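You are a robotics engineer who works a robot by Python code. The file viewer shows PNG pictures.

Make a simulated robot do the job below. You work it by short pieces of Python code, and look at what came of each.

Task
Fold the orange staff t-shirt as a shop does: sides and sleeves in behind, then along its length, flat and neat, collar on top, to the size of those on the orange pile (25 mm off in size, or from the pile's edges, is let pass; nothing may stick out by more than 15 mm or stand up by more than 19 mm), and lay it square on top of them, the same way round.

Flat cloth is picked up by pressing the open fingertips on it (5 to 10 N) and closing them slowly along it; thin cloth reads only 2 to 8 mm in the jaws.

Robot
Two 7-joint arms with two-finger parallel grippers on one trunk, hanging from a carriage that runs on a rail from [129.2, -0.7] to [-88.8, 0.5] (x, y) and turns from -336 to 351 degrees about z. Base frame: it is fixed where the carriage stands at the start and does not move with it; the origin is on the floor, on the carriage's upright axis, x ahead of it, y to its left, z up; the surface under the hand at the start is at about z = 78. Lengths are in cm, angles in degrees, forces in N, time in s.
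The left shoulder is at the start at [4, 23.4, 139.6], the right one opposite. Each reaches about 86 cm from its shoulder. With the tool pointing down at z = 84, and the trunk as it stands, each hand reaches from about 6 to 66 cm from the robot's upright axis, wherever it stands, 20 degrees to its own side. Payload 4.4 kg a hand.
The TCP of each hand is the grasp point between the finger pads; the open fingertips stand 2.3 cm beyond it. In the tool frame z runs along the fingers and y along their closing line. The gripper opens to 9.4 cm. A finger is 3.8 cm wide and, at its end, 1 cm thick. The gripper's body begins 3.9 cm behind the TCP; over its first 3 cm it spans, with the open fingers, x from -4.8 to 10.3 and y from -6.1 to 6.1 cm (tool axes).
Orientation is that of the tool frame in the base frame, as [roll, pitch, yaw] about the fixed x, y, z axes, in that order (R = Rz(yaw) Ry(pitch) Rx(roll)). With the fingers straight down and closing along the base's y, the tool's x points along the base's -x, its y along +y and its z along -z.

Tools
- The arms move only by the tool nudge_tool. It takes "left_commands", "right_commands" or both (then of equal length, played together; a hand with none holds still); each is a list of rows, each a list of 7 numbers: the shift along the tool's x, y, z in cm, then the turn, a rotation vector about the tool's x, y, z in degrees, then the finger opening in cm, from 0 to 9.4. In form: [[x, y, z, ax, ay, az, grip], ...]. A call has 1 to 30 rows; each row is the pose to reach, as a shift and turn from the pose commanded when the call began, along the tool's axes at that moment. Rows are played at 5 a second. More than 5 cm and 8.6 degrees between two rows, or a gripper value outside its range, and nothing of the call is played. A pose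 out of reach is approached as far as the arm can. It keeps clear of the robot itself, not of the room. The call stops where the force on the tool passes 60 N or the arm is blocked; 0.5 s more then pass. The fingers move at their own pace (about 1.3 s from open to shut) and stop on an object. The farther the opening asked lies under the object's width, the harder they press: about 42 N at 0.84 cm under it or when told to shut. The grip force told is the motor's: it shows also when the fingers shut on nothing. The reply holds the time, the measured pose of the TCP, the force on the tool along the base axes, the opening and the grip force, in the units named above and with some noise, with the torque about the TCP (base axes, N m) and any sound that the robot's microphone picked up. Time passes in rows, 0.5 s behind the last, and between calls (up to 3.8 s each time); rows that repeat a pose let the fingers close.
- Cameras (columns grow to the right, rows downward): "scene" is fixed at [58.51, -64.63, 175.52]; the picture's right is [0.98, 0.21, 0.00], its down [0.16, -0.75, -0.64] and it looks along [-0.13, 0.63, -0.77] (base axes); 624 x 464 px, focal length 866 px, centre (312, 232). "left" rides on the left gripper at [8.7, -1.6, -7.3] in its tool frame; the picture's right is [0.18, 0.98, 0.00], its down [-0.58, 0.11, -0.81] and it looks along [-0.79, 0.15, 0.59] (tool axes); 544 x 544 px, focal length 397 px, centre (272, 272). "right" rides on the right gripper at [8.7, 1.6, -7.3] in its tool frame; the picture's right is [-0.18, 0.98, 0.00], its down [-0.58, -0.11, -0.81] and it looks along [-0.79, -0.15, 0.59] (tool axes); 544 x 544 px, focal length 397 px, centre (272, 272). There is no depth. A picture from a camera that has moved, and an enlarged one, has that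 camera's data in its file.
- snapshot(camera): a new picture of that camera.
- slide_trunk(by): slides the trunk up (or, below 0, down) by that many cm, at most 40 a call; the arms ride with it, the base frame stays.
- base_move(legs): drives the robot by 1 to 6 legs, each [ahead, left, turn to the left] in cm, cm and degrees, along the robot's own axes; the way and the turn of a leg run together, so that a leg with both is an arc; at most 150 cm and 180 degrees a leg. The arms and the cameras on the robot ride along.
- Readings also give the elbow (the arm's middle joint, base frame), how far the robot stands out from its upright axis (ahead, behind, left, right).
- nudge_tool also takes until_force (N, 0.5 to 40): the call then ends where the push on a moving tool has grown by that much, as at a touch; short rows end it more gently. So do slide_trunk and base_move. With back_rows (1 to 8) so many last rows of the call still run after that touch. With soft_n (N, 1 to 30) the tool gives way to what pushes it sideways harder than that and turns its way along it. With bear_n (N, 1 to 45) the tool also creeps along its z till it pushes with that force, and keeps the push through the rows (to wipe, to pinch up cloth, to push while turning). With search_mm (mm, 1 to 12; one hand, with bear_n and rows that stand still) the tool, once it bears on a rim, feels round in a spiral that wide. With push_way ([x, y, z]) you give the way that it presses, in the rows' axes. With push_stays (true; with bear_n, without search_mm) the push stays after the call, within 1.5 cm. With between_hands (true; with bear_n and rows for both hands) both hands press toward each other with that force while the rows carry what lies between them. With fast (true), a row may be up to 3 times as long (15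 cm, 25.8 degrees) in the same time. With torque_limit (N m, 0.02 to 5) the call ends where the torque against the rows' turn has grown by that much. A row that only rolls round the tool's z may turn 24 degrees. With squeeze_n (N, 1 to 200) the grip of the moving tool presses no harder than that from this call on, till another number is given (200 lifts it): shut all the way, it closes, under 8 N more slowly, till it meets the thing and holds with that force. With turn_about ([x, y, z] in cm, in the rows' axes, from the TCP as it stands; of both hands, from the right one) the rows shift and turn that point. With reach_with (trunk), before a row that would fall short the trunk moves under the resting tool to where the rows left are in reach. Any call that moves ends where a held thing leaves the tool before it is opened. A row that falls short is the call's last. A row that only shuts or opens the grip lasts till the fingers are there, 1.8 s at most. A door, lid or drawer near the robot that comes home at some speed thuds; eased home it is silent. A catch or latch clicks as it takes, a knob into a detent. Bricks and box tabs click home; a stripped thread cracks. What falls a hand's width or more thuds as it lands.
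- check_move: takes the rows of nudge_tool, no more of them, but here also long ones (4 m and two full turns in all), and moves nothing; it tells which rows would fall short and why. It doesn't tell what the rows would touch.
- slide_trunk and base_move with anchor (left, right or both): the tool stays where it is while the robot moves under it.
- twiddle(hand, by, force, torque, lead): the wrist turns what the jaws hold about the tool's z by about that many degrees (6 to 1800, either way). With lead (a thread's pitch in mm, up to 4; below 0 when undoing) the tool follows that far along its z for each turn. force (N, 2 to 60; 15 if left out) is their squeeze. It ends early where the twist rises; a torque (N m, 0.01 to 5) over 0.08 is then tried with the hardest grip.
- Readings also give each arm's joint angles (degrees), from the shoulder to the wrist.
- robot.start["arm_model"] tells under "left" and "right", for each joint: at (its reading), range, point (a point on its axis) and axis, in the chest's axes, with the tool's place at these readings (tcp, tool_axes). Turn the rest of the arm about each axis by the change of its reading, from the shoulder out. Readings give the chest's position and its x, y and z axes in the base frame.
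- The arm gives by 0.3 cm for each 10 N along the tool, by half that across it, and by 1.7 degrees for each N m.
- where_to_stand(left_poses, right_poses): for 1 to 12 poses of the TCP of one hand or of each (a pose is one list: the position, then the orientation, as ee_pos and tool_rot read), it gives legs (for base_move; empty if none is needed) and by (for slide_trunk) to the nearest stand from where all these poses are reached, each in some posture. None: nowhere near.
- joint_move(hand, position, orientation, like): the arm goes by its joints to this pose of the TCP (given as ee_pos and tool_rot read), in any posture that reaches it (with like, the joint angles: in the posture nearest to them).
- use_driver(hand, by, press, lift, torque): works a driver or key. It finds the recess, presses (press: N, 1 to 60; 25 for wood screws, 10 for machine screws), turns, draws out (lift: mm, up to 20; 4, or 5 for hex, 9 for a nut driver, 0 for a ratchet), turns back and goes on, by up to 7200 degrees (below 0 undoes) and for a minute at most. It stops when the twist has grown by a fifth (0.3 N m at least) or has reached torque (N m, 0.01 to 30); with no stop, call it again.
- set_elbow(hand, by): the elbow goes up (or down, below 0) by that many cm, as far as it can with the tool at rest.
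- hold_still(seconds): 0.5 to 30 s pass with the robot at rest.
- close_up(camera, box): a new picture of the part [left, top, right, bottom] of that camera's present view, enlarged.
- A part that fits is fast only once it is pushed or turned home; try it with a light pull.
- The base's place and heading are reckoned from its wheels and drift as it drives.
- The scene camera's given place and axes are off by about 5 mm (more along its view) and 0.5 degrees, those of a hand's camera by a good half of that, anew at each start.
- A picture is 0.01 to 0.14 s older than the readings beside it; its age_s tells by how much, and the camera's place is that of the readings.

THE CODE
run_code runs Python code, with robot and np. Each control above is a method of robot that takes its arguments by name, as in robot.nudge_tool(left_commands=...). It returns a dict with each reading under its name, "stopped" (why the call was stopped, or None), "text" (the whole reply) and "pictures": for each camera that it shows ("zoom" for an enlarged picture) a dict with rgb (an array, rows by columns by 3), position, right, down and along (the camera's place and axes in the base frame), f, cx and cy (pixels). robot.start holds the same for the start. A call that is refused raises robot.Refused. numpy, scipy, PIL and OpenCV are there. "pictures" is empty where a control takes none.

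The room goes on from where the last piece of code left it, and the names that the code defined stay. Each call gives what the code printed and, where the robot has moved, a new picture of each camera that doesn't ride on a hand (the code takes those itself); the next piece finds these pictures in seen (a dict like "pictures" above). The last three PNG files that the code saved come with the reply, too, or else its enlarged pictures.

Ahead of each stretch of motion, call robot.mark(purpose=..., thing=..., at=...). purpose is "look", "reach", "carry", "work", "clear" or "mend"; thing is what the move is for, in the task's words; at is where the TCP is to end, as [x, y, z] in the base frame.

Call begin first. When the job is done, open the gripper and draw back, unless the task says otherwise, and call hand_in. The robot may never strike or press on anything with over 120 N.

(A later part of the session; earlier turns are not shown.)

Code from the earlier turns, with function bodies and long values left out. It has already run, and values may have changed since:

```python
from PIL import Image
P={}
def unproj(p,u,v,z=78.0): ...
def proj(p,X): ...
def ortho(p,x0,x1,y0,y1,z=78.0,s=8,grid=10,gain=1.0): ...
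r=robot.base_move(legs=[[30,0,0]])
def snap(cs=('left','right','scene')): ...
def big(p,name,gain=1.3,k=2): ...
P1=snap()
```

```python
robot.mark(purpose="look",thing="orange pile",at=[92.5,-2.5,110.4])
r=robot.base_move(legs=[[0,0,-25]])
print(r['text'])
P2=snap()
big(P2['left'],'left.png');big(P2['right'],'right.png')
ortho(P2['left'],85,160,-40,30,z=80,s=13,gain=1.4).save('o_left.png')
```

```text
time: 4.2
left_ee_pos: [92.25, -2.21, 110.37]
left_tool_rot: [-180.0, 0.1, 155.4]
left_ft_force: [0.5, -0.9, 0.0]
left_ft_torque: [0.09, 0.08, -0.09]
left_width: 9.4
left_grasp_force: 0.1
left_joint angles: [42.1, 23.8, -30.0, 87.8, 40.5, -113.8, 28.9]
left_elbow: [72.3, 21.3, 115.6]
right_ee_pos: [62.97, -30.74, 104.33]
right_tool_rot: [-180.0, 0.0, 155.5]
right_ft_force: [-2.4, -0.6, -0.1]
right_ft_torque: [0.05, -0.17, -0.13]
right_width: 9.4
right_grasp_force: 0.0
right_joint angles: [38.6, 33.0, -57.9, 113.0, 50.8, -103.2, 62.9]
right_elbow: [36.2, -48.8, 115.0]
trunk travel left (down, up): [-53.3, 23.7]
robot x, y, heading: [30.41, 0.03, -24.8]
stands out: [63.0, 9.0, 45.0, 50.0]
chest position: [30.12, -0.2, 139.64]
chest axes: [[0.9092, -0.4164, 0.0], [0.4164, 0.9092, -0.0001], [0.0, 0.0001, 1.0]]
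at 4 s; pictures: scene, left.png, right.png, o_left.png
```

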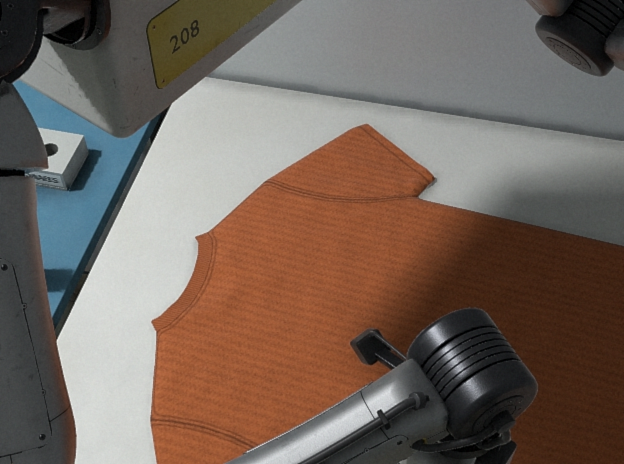

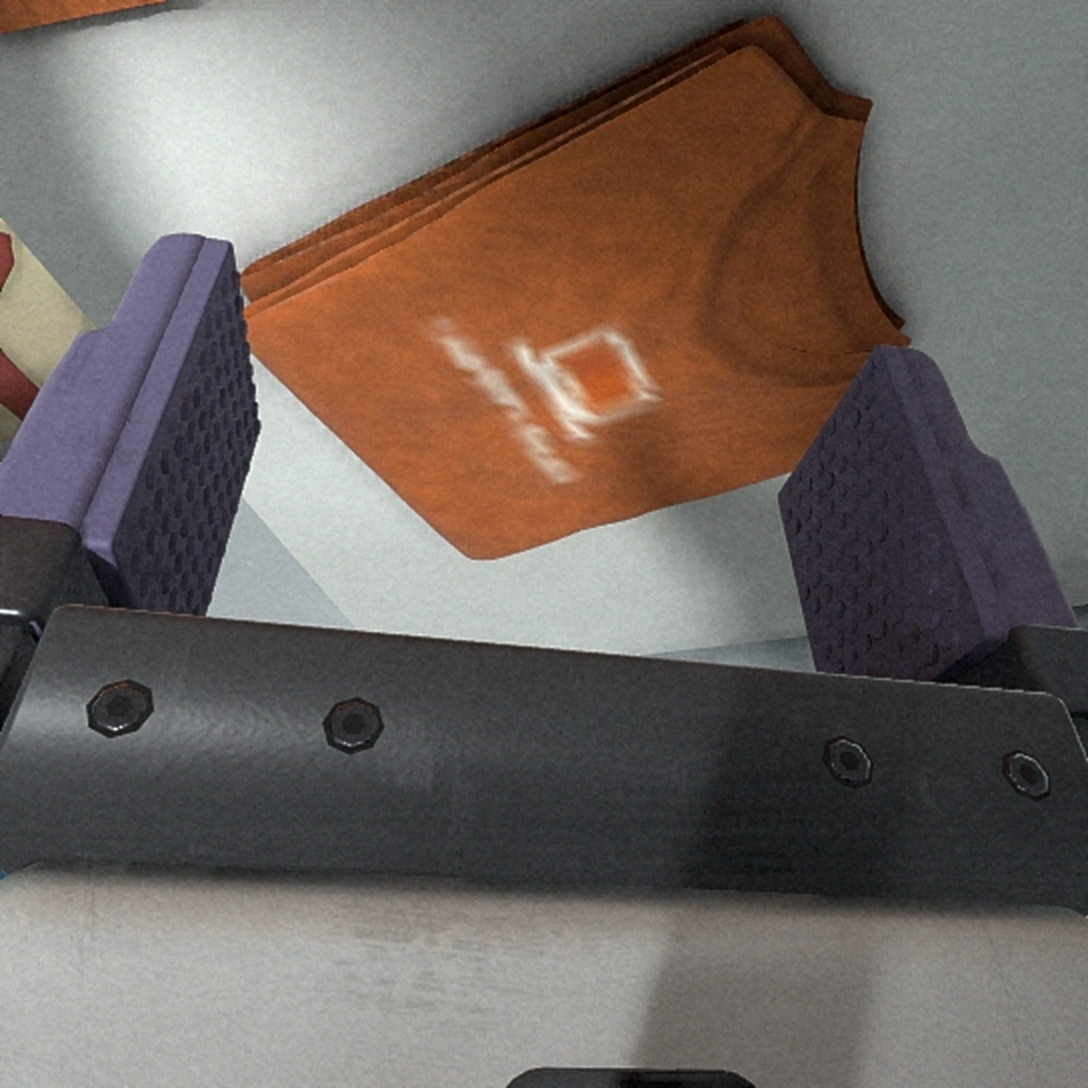

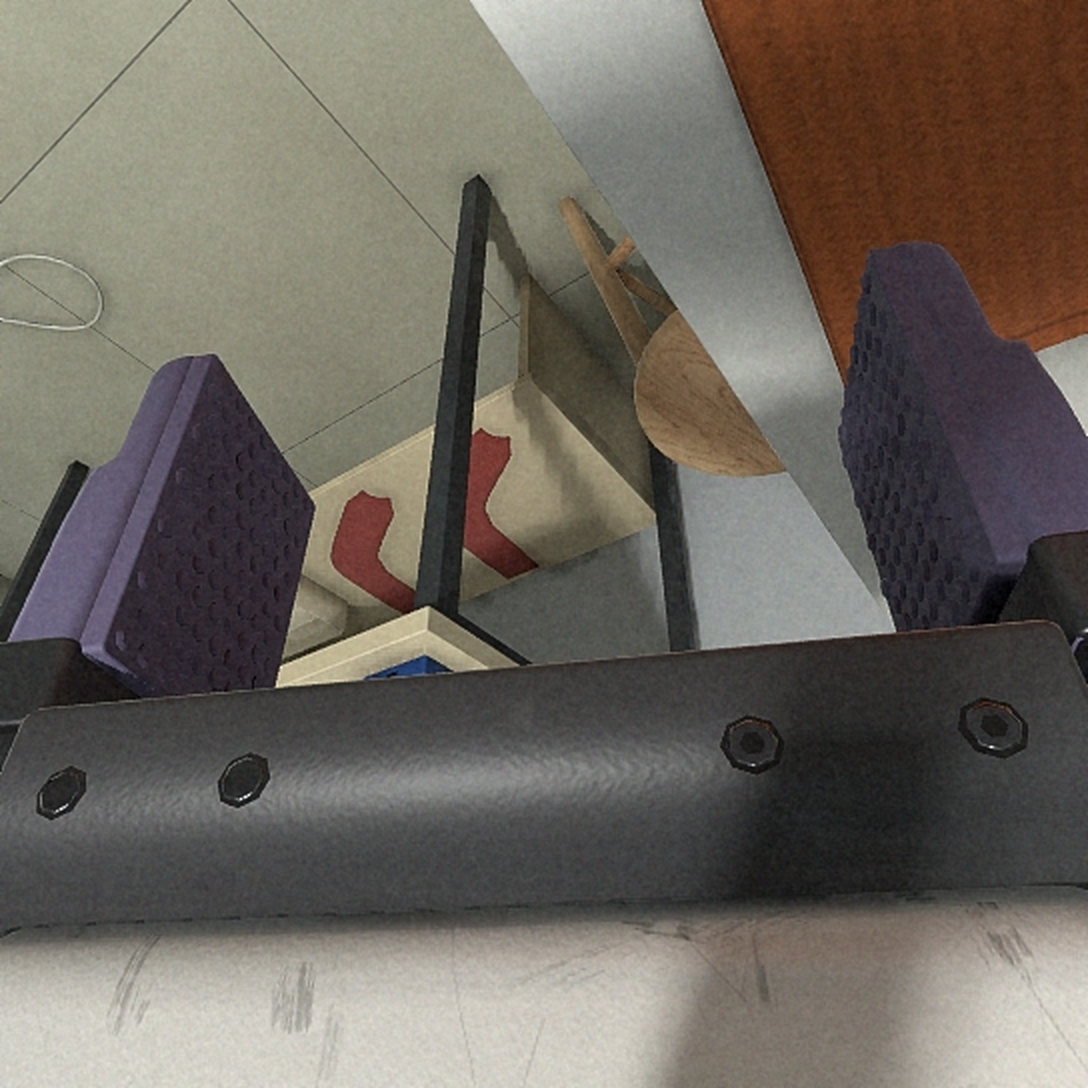

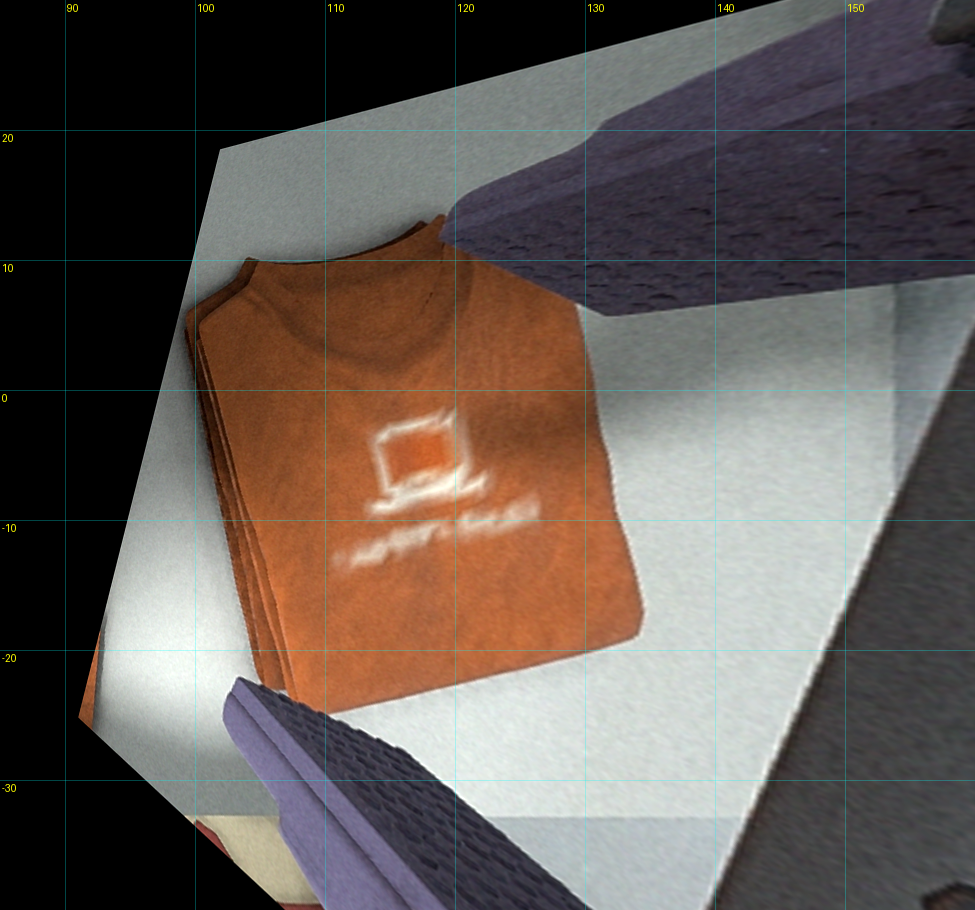

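```python
def tri(obs):
    A=np.zeros((3,3));b=np.zeros(3);L=[]
    for p,u,v in obs:
        d=np.array(p['along'])+np.array(p['right'])*(u-p['cx'])/p['f']+np.array(p['down'])*(v-p['cy'])/p['f'];d/=np.linalg.norm(d)
        M=np.eye(3)-np.outer(d,d);A+=M;b+=M@np.array(p['position']);L.append((M,np.array(p['position'])))
    X=np.linalg.solve(A,b)
    return X.round(2),[round(float(np.linalg.norm(M@(X-o))),2) for M,o in L]
h=lambda p,u,v:(p,u/2,v/2)
print('hem +y',tri([h(P['left'],403,489),h(P1['left'],426,82)]))
print('hem -y',tri([h(P['right'],477,655),h(P1['right'],335,396)]))
print('armpit -y', unproj(P['right'],318/2,199/2), 'cuff low',unproj(P['right'],236/2,249/2))
print('pile low collar L',tri([h(P['left'],286,538),h(P1['left'],240,212),h(P2['left'],873,100)]))
print('pile low collar R',tri([h(P1['left'],308,408),h(P2['left'],908,323)]))
print('pile top collar L',tri([h(P['left'],272,554),h(P2['left'],866,122)]))
print('pile top collar R',tri([h(P1['left'],302,421),h(P2['left'],911,343)]))
print('pile top shoulder L',tri([h(P1['left'],68,118),h(P2['left'],752,45)]))
print('logo TL',tri([h(P1['right'],803,598),h(P2['left'],612,332)]))
print('pile BL',tri([h(P1['right'],487,578),h(P2['left'],240,322)]))
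print('other table', unproj(P2['right'],430/2,606/2,75))
ortho(P2['scene'],15,90,-30,50,s=12,gain=1.2).save('o_scene.png')
```

```text
hem +y (array([96.71, 20.31, 77.96]), [0.03, 0.03])
hem -y (array([ 91.98, -29.19,  79.1 ]), [0.0, 0.0])
armpit -y [ 51.18649818 -26.05219854  78.        ] cuff low [ 52.83934225 -30.91295813  78.        ]
pile low collar L (array([105.32,  10.88,  77.65]), [0.02, 0.1, 0.09])
pile low collar R (array([119.35,  13.92,  77.97]), [0.02, 0.02])
pile top collar L (array([105.17,  10.1 ,  79.51]), [0.01, 0.01])
pile top collar R (array([119.58,  13.74,  79.26]), [0.15, 0.15])
pile top shoulder L (array([99.83,  4.82, 81.1 ]), [0.02, 0.02])
logo TL (array([111.63,  -3.32,  82.92]), [0.01, 0.01])
pile BL (array([107.43, -23.96,  81.3 ]), [0.35, 0.35])
other table [ 98.08289435 -67.76963335  75.        ]
at 4 s; pictures: o_scene.png
```

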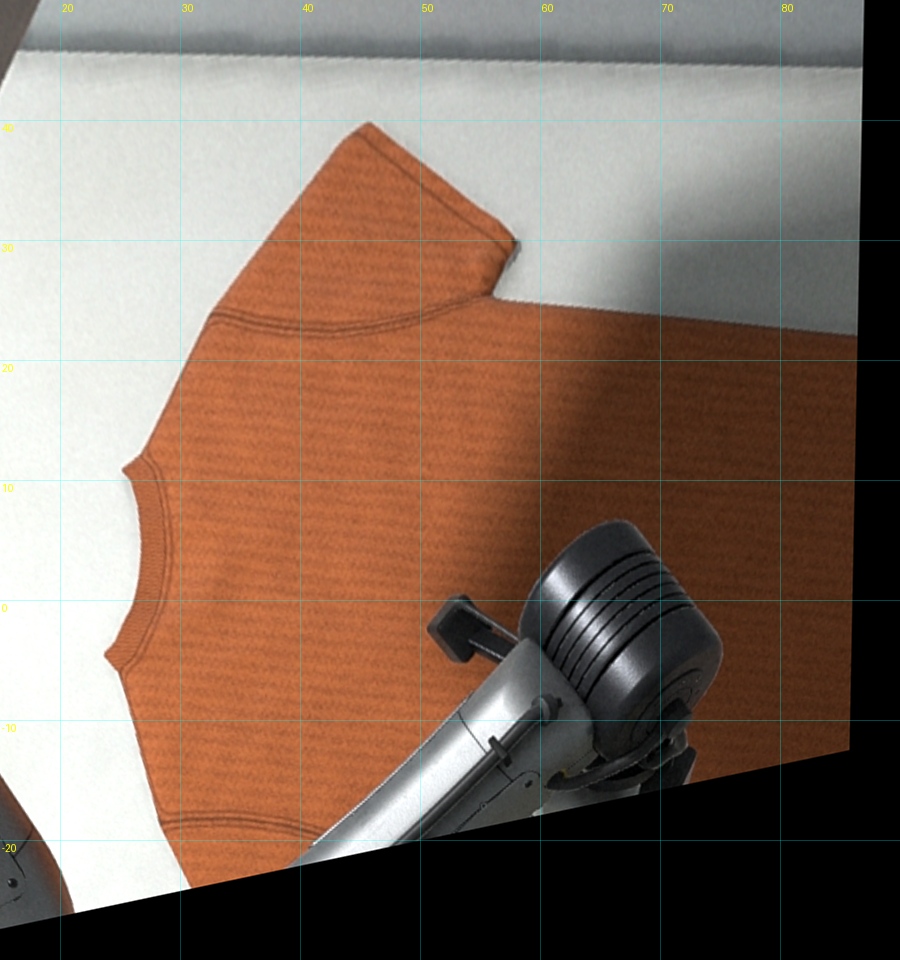

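```python
from scipy.spatial.transform import Rotation as Rot
from scipy.optimize import least_squares
S=robot.start
def tipcorners(pos,rot,w=9.4,side=-1,out=1.0):
    R=Rot.from_euler('xyz',rot,degrees=True).as_matrix()
    return [np.array(pos)+R@np.array([sx*1.9,side*(w/2+out),2.3]) for sx in(1,-1)]
for hnd in['left','right']:
    print(hnd,[np.round(np.array(proj(P['scene'],X)[:2])*2,1) for X in tipcorners(S[hnd+'_ee_pos'],S[hnd+'_tool_rot'])])
# hand cameras: fingertips
for hnd in['left','right']:
    for sd in(-1,1):
        print(hnd,sd,[np.round(np.array(proj(P[hnd],X)[:2])*2,1) for X in tipcorners(S[hnd+'_ee_pos'],S[hnd+'_tool_rot'],side=sd,out=0)])
# edge points
for nm,p,pts in[('left P back',P['left'],[(972,0),(613,652)]),('left P1 back',P1['left'],[(968,0),(610,652)]),('scene back',P['scene'],[(374,149),(1247,281)]),
                ('left shirt',P['left'],[(503,0),(405,480)]),('scene shirt',P['scene'],[(840,399),(1247,491)]),
                ('right front',P['right'],[(92,135),(430,673)]),('right1 front',P1['right'],[(0,8),(422,671)]),('right2 front',P2['right'],[(470,0),(885,595)]),('left2 front',P2['left'],[(0,217),(355,626)]),
                ('right shirt',P['right'],[(318,199),(474,648)]),('right1 shirt',P1['right'],[(178,0),(331,388)]),('right2 shirt',P2['right'],[(700,0),(845,382)])]:
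    print(nm,[unproj(p,u/2,v/2)[:2].round(2) for u,v in pts])
```

```text
left [array([858. , 141.7]), array([921.2, 150.1])]
right [array([460.7, 678.2]), array([534.3, 691.4])]
left -1 [array([227.4, 237.4]), array([256.8, 434.8])]
left 1 [array([877.6, 340.5]), array([773.6, 498.9])]
right -1 [array([218.2, 343.3]), array([320.3, 499.8])]
right 1 [array([862.5, 239.6]), array([833.5, 435. ])]
left P back [array([58.88, 43.27]), array([118.98,  42.75])]
left P1 back [array([88.81, 43.33]), array([149.04,  43.07])]
scene back [array([13.12, 45.69]), array([86.84, 44.49])]
left shirt [array([62.63, 23.16]), array([95.57, 20.39])]
scene shirt [array([56.37, 24.98]), array([86.4 , 22.13])]
right front [array([ 46.75, -34.22]), array([ 96.49, -34.86])]
right1 front [array([ 72.26, -34.51]), array([126.37, -35.02])]
right2 front [array([ 63.66, -34.67]), array([113.9, -34.1])]
left2 front [array([ 99.98, -34.51]), array([144.79, -34.53])]
right shirt [array([ 51.19, -26.05]), array([ 92.67, -29.69])]
right1 shirt [array([ 73.2 , -27.84]), array([ 92.31, -29.74])]
right2 shirt [array([ 68.57, -27.71]), array([ 90.21, -29.44])]
at 4 s; pictures: none, as the robot has not moved
```

```python
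def corr(p,x):
    R=Rot.from_rotvec(np.radians(x[:3])).as_matrix()
    q=dict(p)
    for k in('right','down','along'): q[k]=R@np.array(p[k])
    q['position']=np.array(p['position'])+x[3:6]
    return q
FT=tipcorners(S['left_ee_pos'],S['left_tool_rot'],out=0.9)+tipcorners(S['right_ee_pos'],S['right_tool_rot'],out=0.9)
OB=np.array([(871,132),(934,139),(471,666),(545,674)])/2
def res(x):
    q=corr(P['scene'],x);r=list(x[:3]/0.5)+list(x[3:]/0.6)
    for X,o in zip(FT,OB): r+=list((np.array(proj(q,X)[:2])-o)/1.5)
    for u,v in[(374,149),(1247,281)]:
        X=unproj(q,u/2,v/2); r.append((X[1]-(43.3-0.005*(X[0]-70)))/0.5)
    for u,v in[(840,399),(1247,491)]:
        X=unproj(q,u/2,v/2); r.append((X[1]-(23.16-0.084*(X[0]-62.63)))/0.3)
    return np.array(r)
sol=least_squares(res,np.zeros(6));XS=sol.x;print(XS.round(2),res(XS).round(1))
SC=corr(P2['scene'],XS)
pts={'tip+':(196,236.5),'tip-':(151,321.5),'neck+':(211,232),'neck-':(157,332),'sh+':(268,181),'sh-':(151,418),'slv+':(366,124),'cuff+':(436,178),'pit+':(419,199)}
K={k:unproj(SC,*v,78.2)[:2] for k,v in pts.items()}
K['hem+']=np.array([96.7,20.3]);K['hem-']=unproj(P1['right'],335/2,396/2,78.2)[:2]
K['pit-']=unproj(P['right'],318/2,199/2,78.2)[:2];K['cuff-']=unproj(P['right'],236/2,249/2,78.2)[:2]
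for k,v in K.items(): print(k,v.round(2))
C0=(K['tip+']+K['tip-'])/2;C1=(K['hem+']+K['hem-'])/2
ang=np.arctan2(*(C1-C0)[::-1]);print(C0,C1,np.degrees(ang),np.linalg.norm(C1-C0))
U=np.array([np.cos(ang),np.sin(ang)]);V=np.array([-U[1],U[0]])
for k,v in K.items(): print(k,round((v-C0)@U,1),round((v-C0)@V,1))
r=robot.close_up(camera='scene',box=[140,110,450,340]); Image.fromarray(r['pictures']['zoom']['rgb']).resize((1248,928)).save('z2.png')
```

```text
[-0.36 -0.08  0.42 -0.13 -0.13  0.08] [-0.7 -0.2  0.8 -0.2 -0.2  0.1 -0.1 -0.6 -0.  -0.   0.2 -0.8 -0.1  1.
  0.5  0.2  0.1 -0.1]
tip+ [24.93  9.49]
tip- [23.39 -5.96]
neck+ [26.81 10.77]
neck- [24.73 -7.38]
sh+ [32.45 22.4 ]
sh- [ 28.1  -19.56]
slv+ [44.94 38.08]
cuff+ [57.56 28.53]
pit+ [55.59 23.66]
hem+ [96.7 20.3]
hem- [ 92.75 -29.65]
pit- [ 51.08 -25.97]
cuff- [ 52.73 -30.8 ]
[24.16006108  1.76848629] [94.72613474 -4.677288  ] -5.219131557654472 70.85985294279592
tip+ 0.1 7.8
tip- -0.1 -7.8
neck+ 1.8 9.2
neck- 1.4 -9.1
sh+ 6.4 21.3
sh- 5.9 -20.9
slv+ 17.4 38.0
cuff+ 30.8 29.7
pit+ 29.3 24.7
hem+ 70.6 25.1
hem- 71.2 -25.1
pit- 29.3 -25.2
cuff- 31.4 -29.8
at 4 s; pictures: z2.png
```

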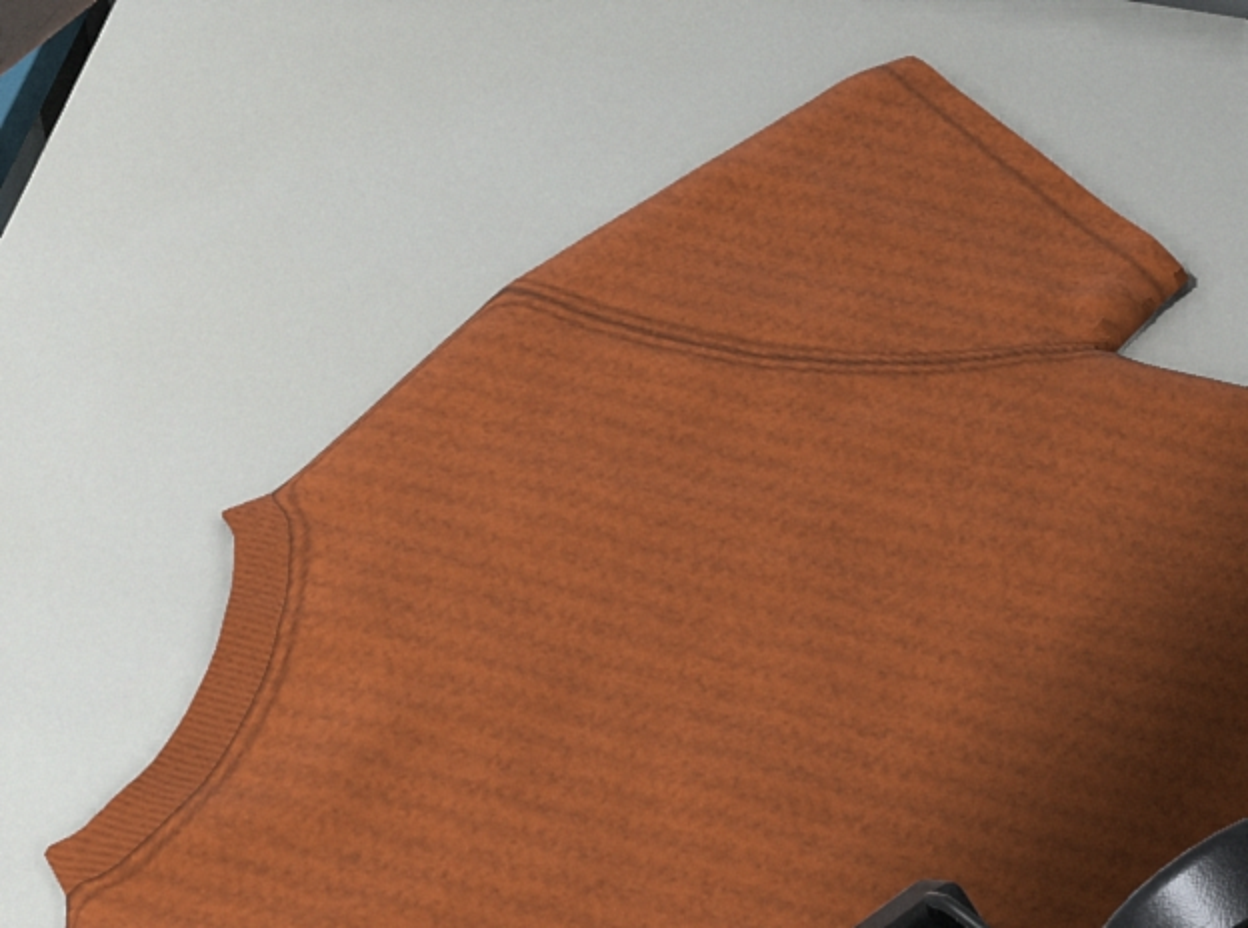

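```python
AM=S['arm_model']
def fk(hand,q,full=False):
    m=AM[hand];R=np.eye(3);t=np.zeros(3);pts=[]
    for i in range(7):
        p=np.array(m['point'][i]);a=np.array(m['axis'][i]);a=a/np.linalg.norm(a)
        pts.append(R@p+t)
        Ri=Rot.from_rotvec(a*np.radians(q[i]-m['at'][i])).as_matrix()
        t=t+R@(p-Ri@p);R=R@Ri
    T=R@np.array(m['tcp'])+t;Rt=R@np.array(m['tool_axes']).T
    return (T,Rt,pts) if full else (T,Rt)
def Rz(d): return Rot.from_euler('z',d,degrees=True).as_matrix()
def ik(hand,pos,R,base,q0,w=0.02):
    # base=(x,y,z,heading)
    B=Rz(base[3]);p=B.T@(np.array(pos)-np.array(base[:3]));Rl=B.T@R
    rg=np.array(AM[hand]['range'])
    def f(q):
        T,Rt=fk(hand,q)
        return np.r_[T-p,np.degrees(Rot.from_matrix(Rt@Rl.T).as_rotvec())*0.5,w*0.1*(q-q0)]
    s=least_squares(f,np.clip(q0,rg[:,0]+1.1,rg[:,1]-1.1),bounds=(rg[:,0]+1,rg[:,1]-1))
    el=B@fk(hand,s.x,True)[2][3]+np.array(base[:3])
    return s.x,np.linalg.norm(s.fun[:6]),el
U3=np.r_[U,0];V3=np.r_[V,0];Z3=np.array([0,0,1.])
ZT=78.0
def W(u,v,z=0): return np.r_[C0+u*U+v*V,ZT+z]
def toolR(xdir,lean=None,deg=0):
    # fingers down, tool x along xdir; the wrist leans toward 'lean' by deg
    x=np.array(xdir,float);x/=np.linalg.norm(x);z=-Z3;R=np.stack([x,np.cross(z,x),z],1)
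    if deg:
        ax=np.cross(Z3,lean);R=Rot.from_rotvec(ax/np.linalg.norm(ax)*np.radians(deg)).as_matrix()@R
    return R
def tcp(tip,R): return np.array(tip)-2.3*R[:,2]
def foldpath(u,ve,sg,xdir,t0,t1,n=12,F=13.9,hk=0.75,z1=1.5):
    out=[];Rr=ve-F
    for s in np.linspace(0,1,n+1):
        th=np.pi*s
        R=toolR(xdir,-sg*V3,t0+(t1-t0)*s)
        out.append((tcp(W(u,sg*(F+Rr*np.cos(th)),0.2+hk*Rr*np.sin(th)+z1*s),R),R))
    return out
for zb in(139.6,130):
  for hand,path in[('right',foldpath(18.5,33,-1,-U3,-40,40)),('left',foldpath(68.5,21,-1,U3,0,35))]:
    q=np.array(AM[hand]['at']);print(hand,zb)
    for p,R in path[::2]:
        q,e,el=ik(hand,p,R,(66,-0.3,zb,-95),q);print(p.round(1),q.round(0),round(e,2),el.round(0))
```

```text
right 139.6
[ 39.4 -34.2  80. ] [ 31.  26. -67.  61.  68. -94. -59.] 0.0 [ 27. -20. 110.]
[ 39.7 -31.3  87.7] [ 26.  40. -64.  95.  63. -92. -43.] 0.0 [ 19. -15. 113.]
[ 40.4 -23.8  93.3] [ 18.  52. -63. 122.  50. -89. -28.] 0.0 [ 14.  -9. 116.]
[ 41.3 -13.8  95.6] [  3.  59. -68. 140.  22. -84. -14.] 0.0 [ 11.  -2. 118.]
[42.2 -3.7 93.8] [-15.  61. -78. 140. -18. -78.  -2.] 0.0 [ 12.   5. 119.]
[42.9  3.7 88.7] [-24.  55. -85. 124. -49. -74.  15.] 0.0 [ 14.  10. 118.]
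[43.2  6.7 81.5] [-24.  46. -88. 101. -68. -74.  32.] 0.0 [ 19.  11. 114.]
left 139.6
[ 90.5 -25.4  80.5] [  9.  51. -70. 107.  27. -63. -27.] 0.0 [116. -14. 114.]
[ 90.6 -24.2  83.4] [  5.  54. -69. 115.  18. -63. -22.] 0.0 [117. -12. 116.]
[ 90.8 -21.4  85.6] [ -1.  57. -68. 121.   7. -64. -15.] 0.0 [119. -10. 117.]
[ 91.2 -17.6  86.5] [ -8.  59. -69. 125.  -8. -63.  -7.] 0.0 [120.  -7. 118.]
[ 91.5 -13.9  85.9] [-15.  59. -70. 123. -24. -61.   1.] 0.0 [120.  -4. 118.]
[ 91.8 -11.1  84.1] [-20.  56. -71. 118. -38. -60.   9.] 0.0 [119.  -2. 117.]
[91.9 -9.9 81.6] [-22.  53. -71. 110. -50. -58.  17.] 0.0 [118.  -0. 116.]
right 130
[ 39.4 -34.2  80. ] [  33.   35.  -64.   83.   74. -103.  -47.] 0.0 [ 21. -19. 104.]
[ 39.7 -31.3  87.7] [  31.   46.  -61.  109.   70. -101.  -34.] 0.0 [ 16. -16. 107.]
[ 40.4 -23.8  93.3] [ 24.  56. -59. 135.  60. -98. -20.] 0.0 [ 12. -11. 109.]
[ 41.3 -13.8  95.6] [ 39.  62. -95. 143.  40. -82.  -4.] 6.59 [ 10. -12. 114.]
[42.2 -3.7 93.8] [   8.   61. -109.  143.  -26.  -86.   12.] 7.81 [ 11.  -1. 109.]
[42.9  3.7 88.7] [  -3.   58. -116.  140.  -51.  -94.   17.] 0.0 [ 12.   3. 108.]
[43.2  6.7 81.5] [  -7.   50. -117.  119.  -63.  -95.   29.] 0.0 [ 16.   5. 104.]
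left 130
[ 90.5 -25.4  80.5] [  9.  58. -65. 124.  31. -74. -25.] 0.0 [119. -14. 108.]
[ 90.6 -24.2  83.4] [  6.  61. -64. 132.  23. -74. -20.] 0.0 [120. -13. 110.]
[ 90.8 -21.4  85.6] [  1.  65. -65. 139.  12. -74. -14.] 0.0 [121. -11. 111.]
[ 91.2 -17.6  86.5] [ -7.  67. -68. 142.  -4. -73.  -7.] 0.0 [122.  -8. 113.]
[ 91.5 -13.9  85.9] [-15.  67. -72. 141. -22. -72.  -1.] 0.0 [122.  -6. 113.]
[ 91.8 -11.1  84.1] [-20.  65. -74. 137. -37. -70.   6.] 0.0 [122.  -4. 112.]
[91.9 -9.9 81.6] [-22.  62. -75. 130. -48. -69.  12.] 0.0 [121.  -2. 111.]
at 4 s; pictures: none, as the robot has not moved
```

```python
def leg(cur,x,hd):
    # cur=(x,y,heading); arc that ends on the rail at x with heading hd
    D=np.array([x-cur[0],-0.0055*(x-cur[0])]);th=np.radians(hd-cur[2])
    a=-np.radians(cur[2])-th/2
    k=1 if abs(th)<1e-6 else (th/2)/np.sin(th/2)
    d=k*np.array([[np.cos(a),-np.sin(a)],[np.sin(a),np.cos(a)]])@D
    return [float(d[0]),float(d[1]),float(hd-cur[2])]
def basepose(r):
    a=r['chest axes'][0];return (r['chest position'][0],r['chest position'][1],np.degrees(np.arctan2(a[1],a[0])))
r=robot.snapshot(camera='right')
L=leg((30.12,-0.2,-24.6),66.5,-95.2);print(L)
robot.mark(purpose="reach",thing="near side and sleeve of the orange t-shirt",at=[48.6,-41.5,104.3])
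r=robot.base_move(legs=[L]);print(r['text']);LAST=r
P3=snap()
big(P3['left'],'left.png',k=1);big(P3['right'],'right.png',k=1)
```

```text
[19.637007919206866, 33.450236968284045, -70.6]
time: 7.8
left_ee_pos: [85.98, -59.58, 110.36]
left_tool_rot: [180.0, 0.1, 84.9]
left_ft_force: [0.1, -0.3, -0.2]
left_ft_torque: [0.12, 0.07, -0.02]
left_width: 9.4
left_grasp_force: 0.1
left_joint angles: [42.1, 23.8, -30.0, 87.8, 40.5, -113.8, 28.9]
left_elbow: [101.5, -33.0, 115.6]
right_ee_pos: [49.33, -41.46, 104.32]
right_tool_rot: [-180.0, 0.0, 84.9]
right_ft_force: [1.2, 0.8, -0.2]
right_ft_torque: [-0.05, -0.01, -0.06]
right_width: 9.4
right_grasp_force: 0.1
right_joint angles: [38.6, 33.0, -57.9, 113.0, 50.8, -103.2, 62.9]
right_elbow: [23.5, -22.3, 115.0]
trunk travel left (down, up): [-53.3, 23.7]
robot x, y, heading: [67.41, -0.36, -95.2]
stands out: [63.0, 9.0, 45.0, 49.0]
chest position: [67.2, -0.33, 139.64]
chest axes: [[-0.09, -0.9959, -0.0002], [0.9959, -0.09, -0.0001], [0.0001, -0.0002, 1.0]]
cut short: leg 1
at 8 s; pictures: scene, left.png, right.png
```

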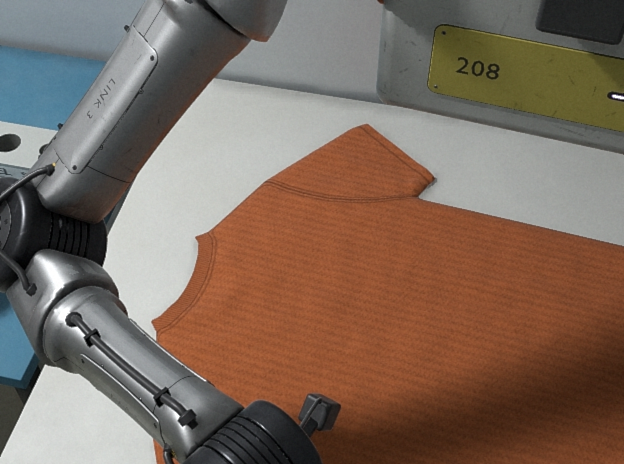

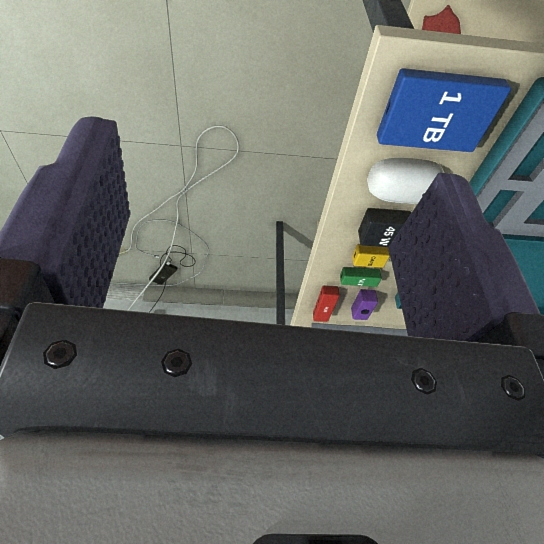

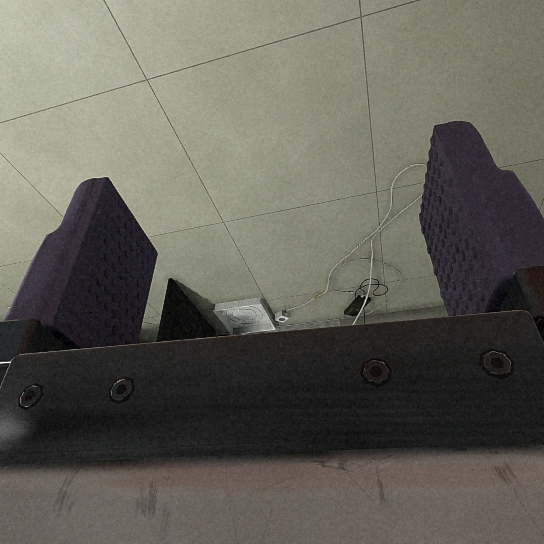

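```python
from scipy.spatial.transform import Slerp
def cur(hand,r=None):
    r=r or robot.snapshot(camera=hand)
    if hand+'_ee_pos' not in r: r=LAST
    return np.array(r[hand+'_ee_pos'],float),Rot.from_euler('xyz',r[hand+'_tool_rot'],degrees=True).as_matrix(),r[hand+'_width']
def torows(start,path):
    p0,R0=start[:2];rows=[]
    for p,R,g in path:
        rows.append([float(a) for a in np.r_[R0.T@(p-p0),np.degrees(Rot.from_matrix(R0.T@R).as_rotvec()),np.clip(g,0,9.4)]])
    return rows
def ease(n,k=0.7):
    t=np.arange(1,n+1)/n
    return (1-k)*t+k*(1-np.cos(np.pi*t))/2
def line(a,b,n,via=None,k=0.7):
    sl=Slerp([0,1],Rot.from_matrix([a[1],b[1]]));out=[]
    for s in np.clip(ease(n,k),0,1):
        p=(1-s)*a[0]+s*b[0] if via is None else (1-s)**2*a[0]+2*s*(1-s)*via+s*s*b[0]
        out.append((p,sl(s).as_matrix(),(1-s)*a[2]+s*b[2]))
    return out
def steps(start,path):
    pp=[start]+list(path)
    return round(max(np.linalg.norm(b[0]-a[0]) for a,b in zip(pp,pp[1:])),2),round(max(np.degrees(Rot.from_matrix(a[1].T@b[1]).magnitude()) for a,b in zip(pp,pp[1:])),2)
def brief(r):
    print('t',r['time'],'stopped',r['stopped'])
    for hd in('left','right'):
        print(hd,r[hd+'_ee_pos'],r[hd+'_tool_rot'],'F',r[hd+'_ft_force'],'w',r[hd+'_width'],'gf',r[hd+'_grasp_force'],'q',r[hd+'_joint angles'],'el',r[hd+'_elbow'])
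    ex=[l for l in r['text'].split('\n') if not l.startswith(('left_','right_','time','trunk travel','chest','stands out','robot x'))]
    if ex: print(ex)
def play(paths,check=False,**kw):
    global LAST
    a={}
    for hd,pa in paths.items():
        st=cur(hd,LAST);a[hd+'_commands']=torows(st,pa);print(hd,'steps',steps(st,pa))
    if check:
        r=robot.check_move(**a);print(r['text']);return r
    r=robot.nudge_tool(**a,**kw);LAST=r;brief(r);return r
RL=toolR(U3);RR=toolR(-U3,-V3,42)
gl=(tcp(W(68.5,-23.0,5),RL),RL,3.6);gr=(tcp(W(17.8,-42,2.5),RR),RR,5.0)
paths={'left':line(cur('left',LAST),gl,18,via=np.r_[gl[0][:2],98]),'right':line(cur('right',LAST),gr,18)}
play(paths,check=True)
```

```text
left steps (np.float64(3.69), np.float64(6.98))
right steps (np.float64(1.93), np.float64(7.53))
every row is in reach
at 8 s; pictures: scene
```

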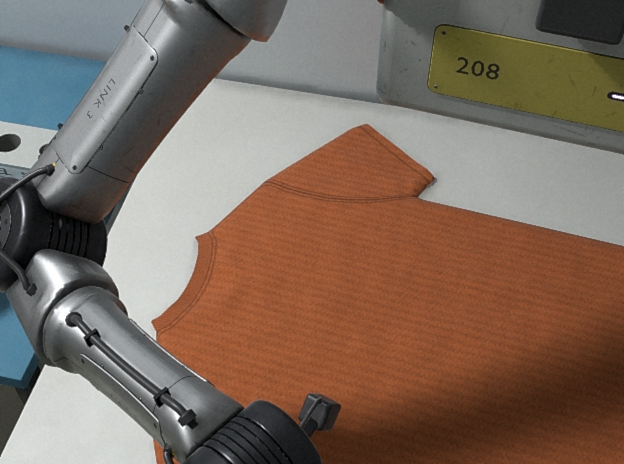

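```python
robot.mark(purpose="reach",thing="near side and sleeve of the orange t-shirt",at=[float(a) for a in gl[0].round(1)])
r=play(paths)
P4=snap(('left','right'))
def up(p,name,gain=1.3,k=2):
    a=np.clip(p['rgb'].astype(float)*gain,0,255).astype('u1')[::-1,::-1]
    Image.fromarray(a).resize((a.shape[1]*k,a.shape[0]*k),Image.LANCZOS).save(name)
big(P4['left'],'left.png');big(P4['right'],'right.png')
```

```text
left steps (np.float64(3.69), np.float64(6.98))
right steps (np.float64(1.93), np.float64(7.53))
t 11.9 stopped None
left [90.33, -27.39, 85.29] [179.9, 0.1, -5.2] F [-0.4, -0.3, 0.8] w 3.6 gf 0.0 q [15.0, 53.1, -72.6, 114.1, 30.9, -68.4, -24.2] el [117.6, -16.31, 115.9]
right [37.91, -43.21, 82.23] [138.2, -0.1, 174.7] F [0.5, 2.5, -1.3] w 5.1 gf 0.1 q [44.5, 15.2, -71.7, 30.9, 73.3, -95.7, -75.6] el [34.2, -28.1, 114.0]
["left joints allow a turn about the tool's z of: [190.0, -270.0]", "right joints allow a turn about the tool's z of: [250.0, -90.0]"]
at 12 s; pictures: scene, left.png, right.png
```

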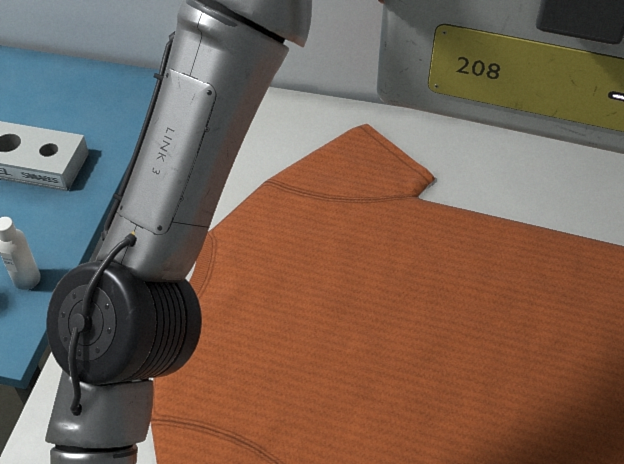

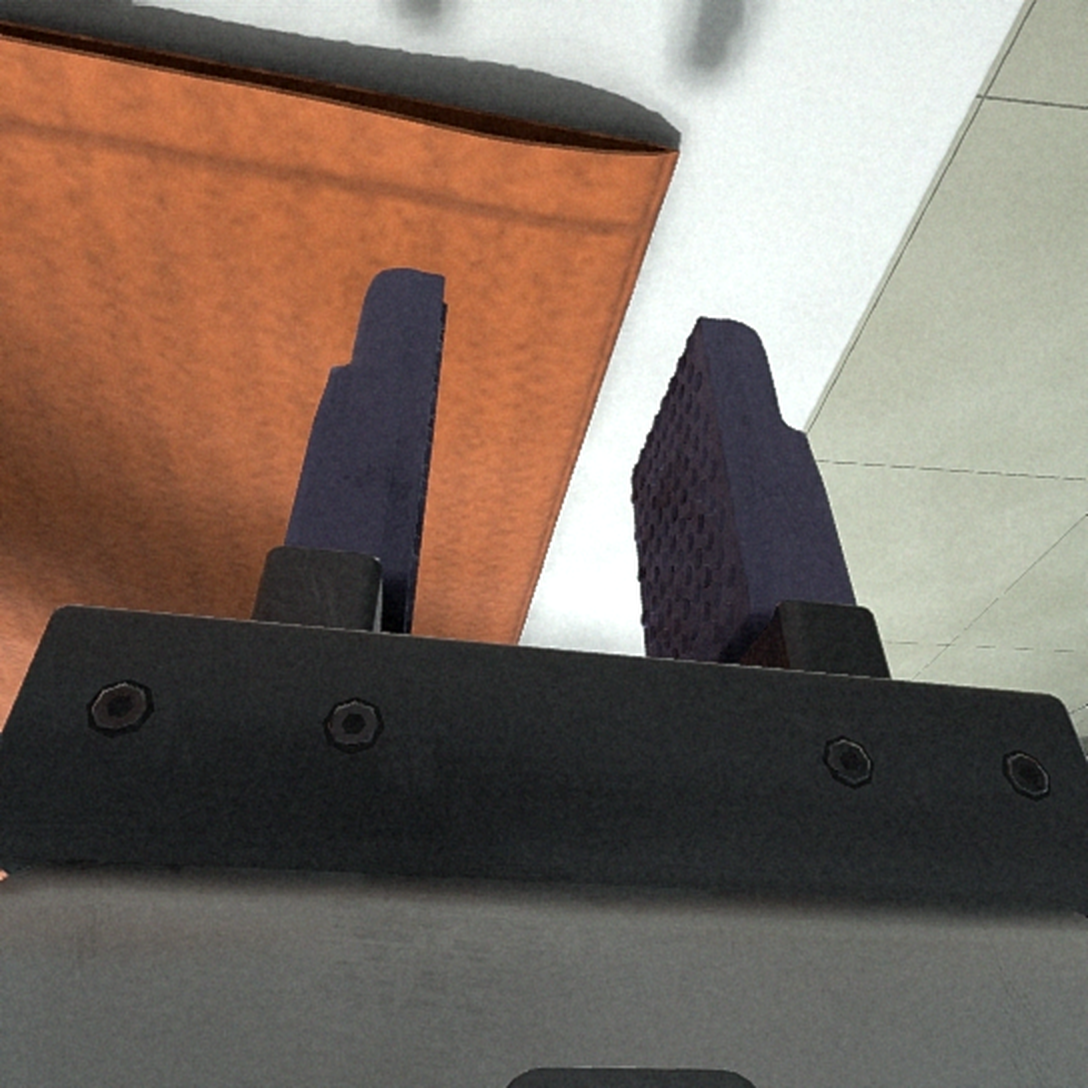

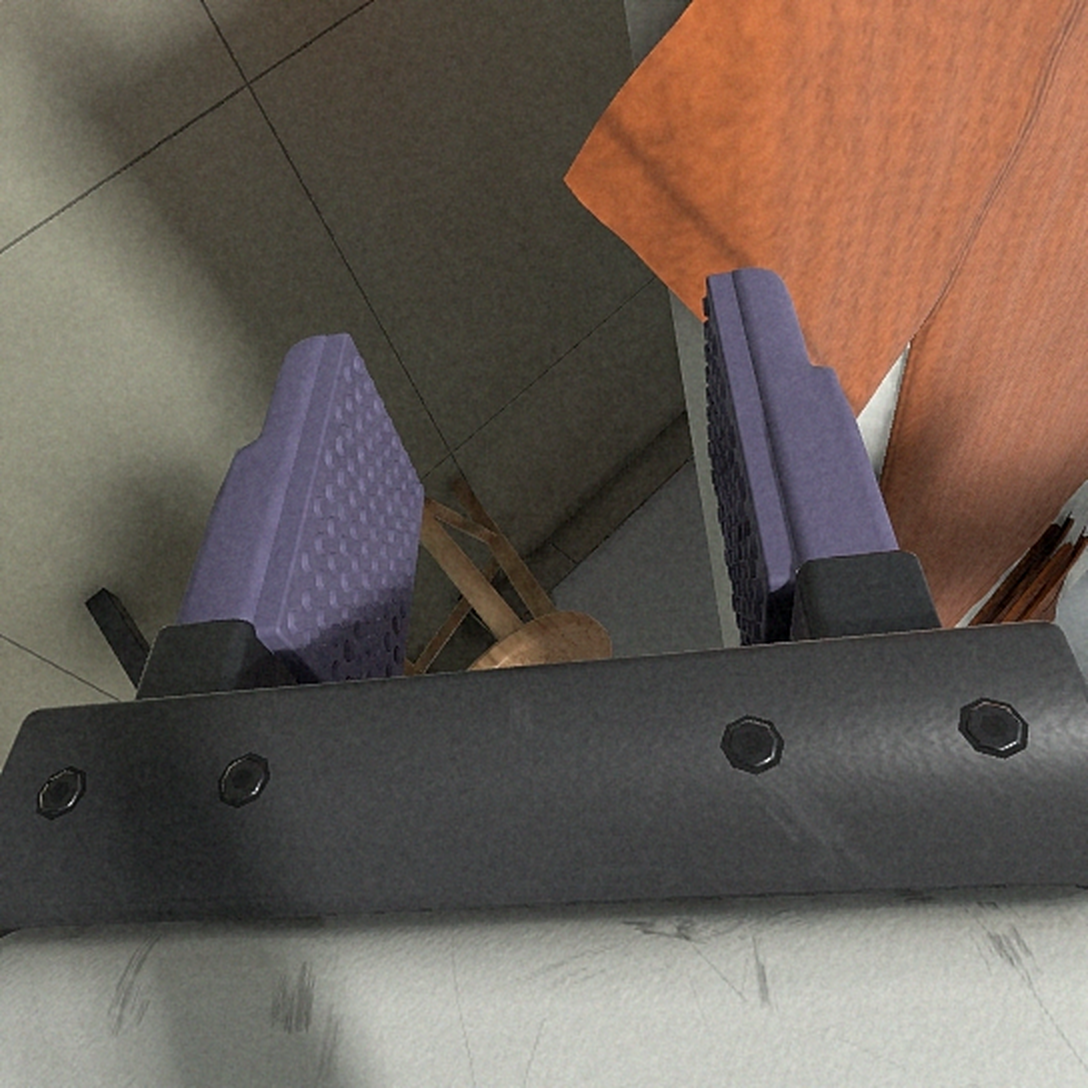

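```python
def uv(X): return np.array([(X[:2]-C0)@U,(X[:2]-C0)@V]).round(2)
for z in(78.0,78.5):
    print('z',z)
    for nm,p,pp in[('hem corner',P4['left'],(679,152)),('side',P4['left'],(520,643)),('hem',P4['left'],(0,40)),('tbl',P4['left'],(1025,0)),('tbl',P4['left'],(806,430)),
                   ('tip',P4['right'],(564,180)),('cuff',P4['right'],(703,320)),('top edge',P4['right'],(692,0)),('pit',P4['right'],(910,341)),('tbl',P4['right'],(625,0)),('tbl',P4['right'],(725,645))]:
        X=unproj(p,pp[0]/2,pp[1]/2,z);print(nm,X[:2].round(2),uv(X))
print(tri([h(P4['right'],910,341),h(P['right'],318,199)]))
print(tri([h(P4['left'],679,152),h(P1['right'],335,396),h(P['right'],477,655)]))
for z in(77,77.5,78,78.5): print(z,uv(unproj(P4['right'],282,90,z)))
ortho(P4['right'],30,60,-45,-15,z=78.2,s=30,grid=5).save('o_right.png')
```

```text
z 78.0
hem corner [ 91.89 -29.79] [ 70.32 -25.27]
side [ 73.   -28.14] [ 51.36 -25.35]
hem [ 92.69 -18.14] [ 70.06 -13.59]
tbl [ 94.82 -34.74] [ 73.69 -29.93]
tbl [ 85.   -34.76] [ 63.91 -30.84]
tip [ 37.02 -38.57] [ 16.47 -39.  ]
cuff [ 42.68 -35.67] [ 21.84 -35.6 ]
top edge [ 35.8  -35.02] [ 14.94 -35.58]
pit [ 51.78 -25.71] [ 30.01 -24.86]
tbl [ 35.07 -36.53] [ 14.35 -37.14]
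tbl [ 59.88 -36.63] [ 39.06 -34.99]
z 78.5
hem corner [ 92.14 -29.68] [ 70.56 -25.14]
side [ 73.9  -28.09] [ 52.25 -25.21]
hem [ 92.92 -18.43] [ 70.31 -13.86]
tbl [ 94.98 -34.46] [ 73.82 -29.64]
tbl [ 85.49 -34.48] [ 64.38 -30.52]
tip [ 36.64 -38.92] [ 16.13 -39.38]
cuff [ 42.03 -36.15] [ 21.25 -36.13]
top edge [ 35.48 -35.53] [ 14.67 -36.12]
pit [ 50.72 -26.66] [ 29.04 -25.89]
tbl [ 34.78 -36.97] [ 14.1  -37.61]
tbl [ 58.44 -37.07] [ 37.67 -35.56]
(array([ 51.23, -26.08,  78.16]), [0.12, 0.12])
(array([ 92.33, -29.42,  78.84]), [0.18, 0.11, 0.14])
77 [ 17.17 -38.24]
77.5 [ 16.82 -38.62]
78 [ 16.47 -39.  ]
78.5 [ 16.13 -39.38]
at 12 s; pictures: o_right.png
```

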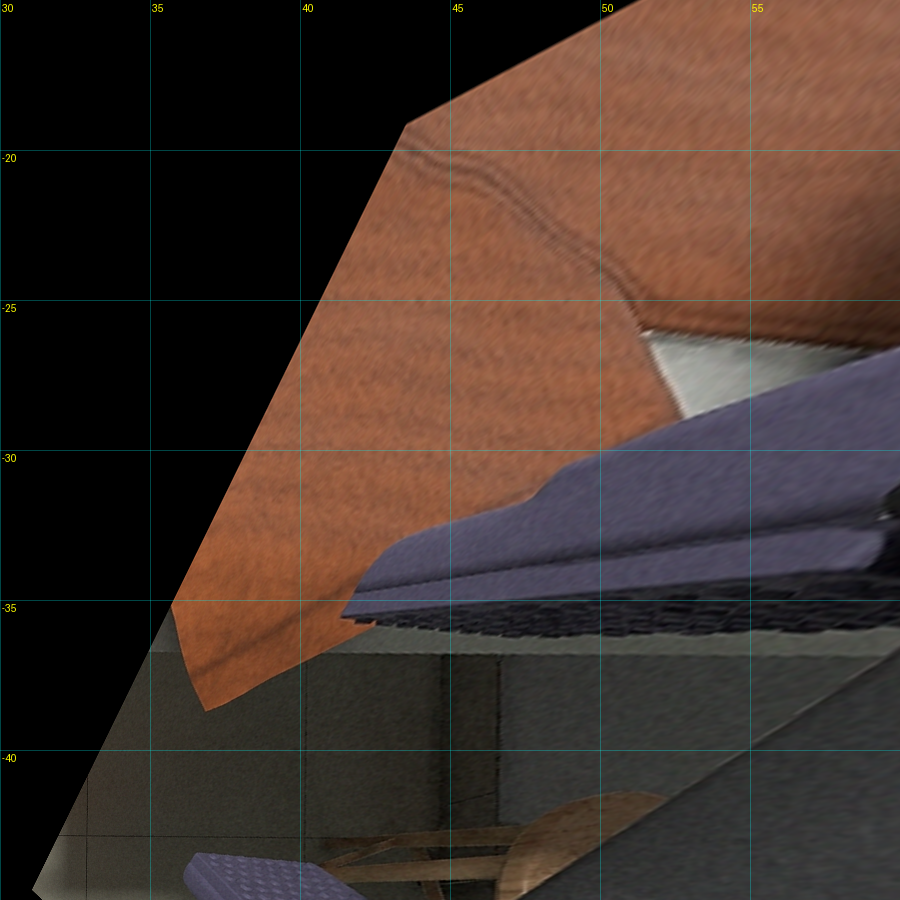

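```python
gl=(tcp(W(68.2,-22.7,1.2),RL),RL,3.5);gr=(tcp(W(17.4,-34.7,-0.55),RR),RR,5.1)
robot.mark(purpose="reach",thing="near sleeve tip and hem corner of the orange t-shirt",at=[float(a) for a in gr[0].round(1)])
paths={'left':line(cur('left',LAST),gl,10),'right':line(cur('right',LAST),gr,10,via=tcp(W(17.5,-42,-1.3),RR))}
r=play(paths,until_force=8)
P5=snap(('left','right'))
big(P5['left'],'left.png');big(P5['right'],'right.png')
```

```text
left steps (np.float64(0.53), np.float64(0.02))
right steps (np.float64(1.32), np.float64(0.03))
t 16.0 stopped None
left [90.01, -27.04, 81.56] [179.9, 0.1, -5.1] F [-0.2, 0.4, 0.3] w 3.6 gf 0.1 q [13.7, 49.8, -73.4, 107.4, 28.9, -64.6, -25.0] el [116.1, -16.0, 114.1]
right [38.23, -35.86, 79.19] [138.2, 0.0, 174.7] F [-0.6, 2.0, -0.2] w 5.1 gf 0.0 q [36.0, 24.6, -72.7, 50.7, 73.8, -92.2, -65.7] el [28.8, -22.5, 111.6]
["left joints allow a turn about the tool's z of: [190.0, -270.0]", "right joints allow a turn about the tool's z of: [240.0, -100.0]"]
at 16 s; pictures: scene, left.png, right.png
```

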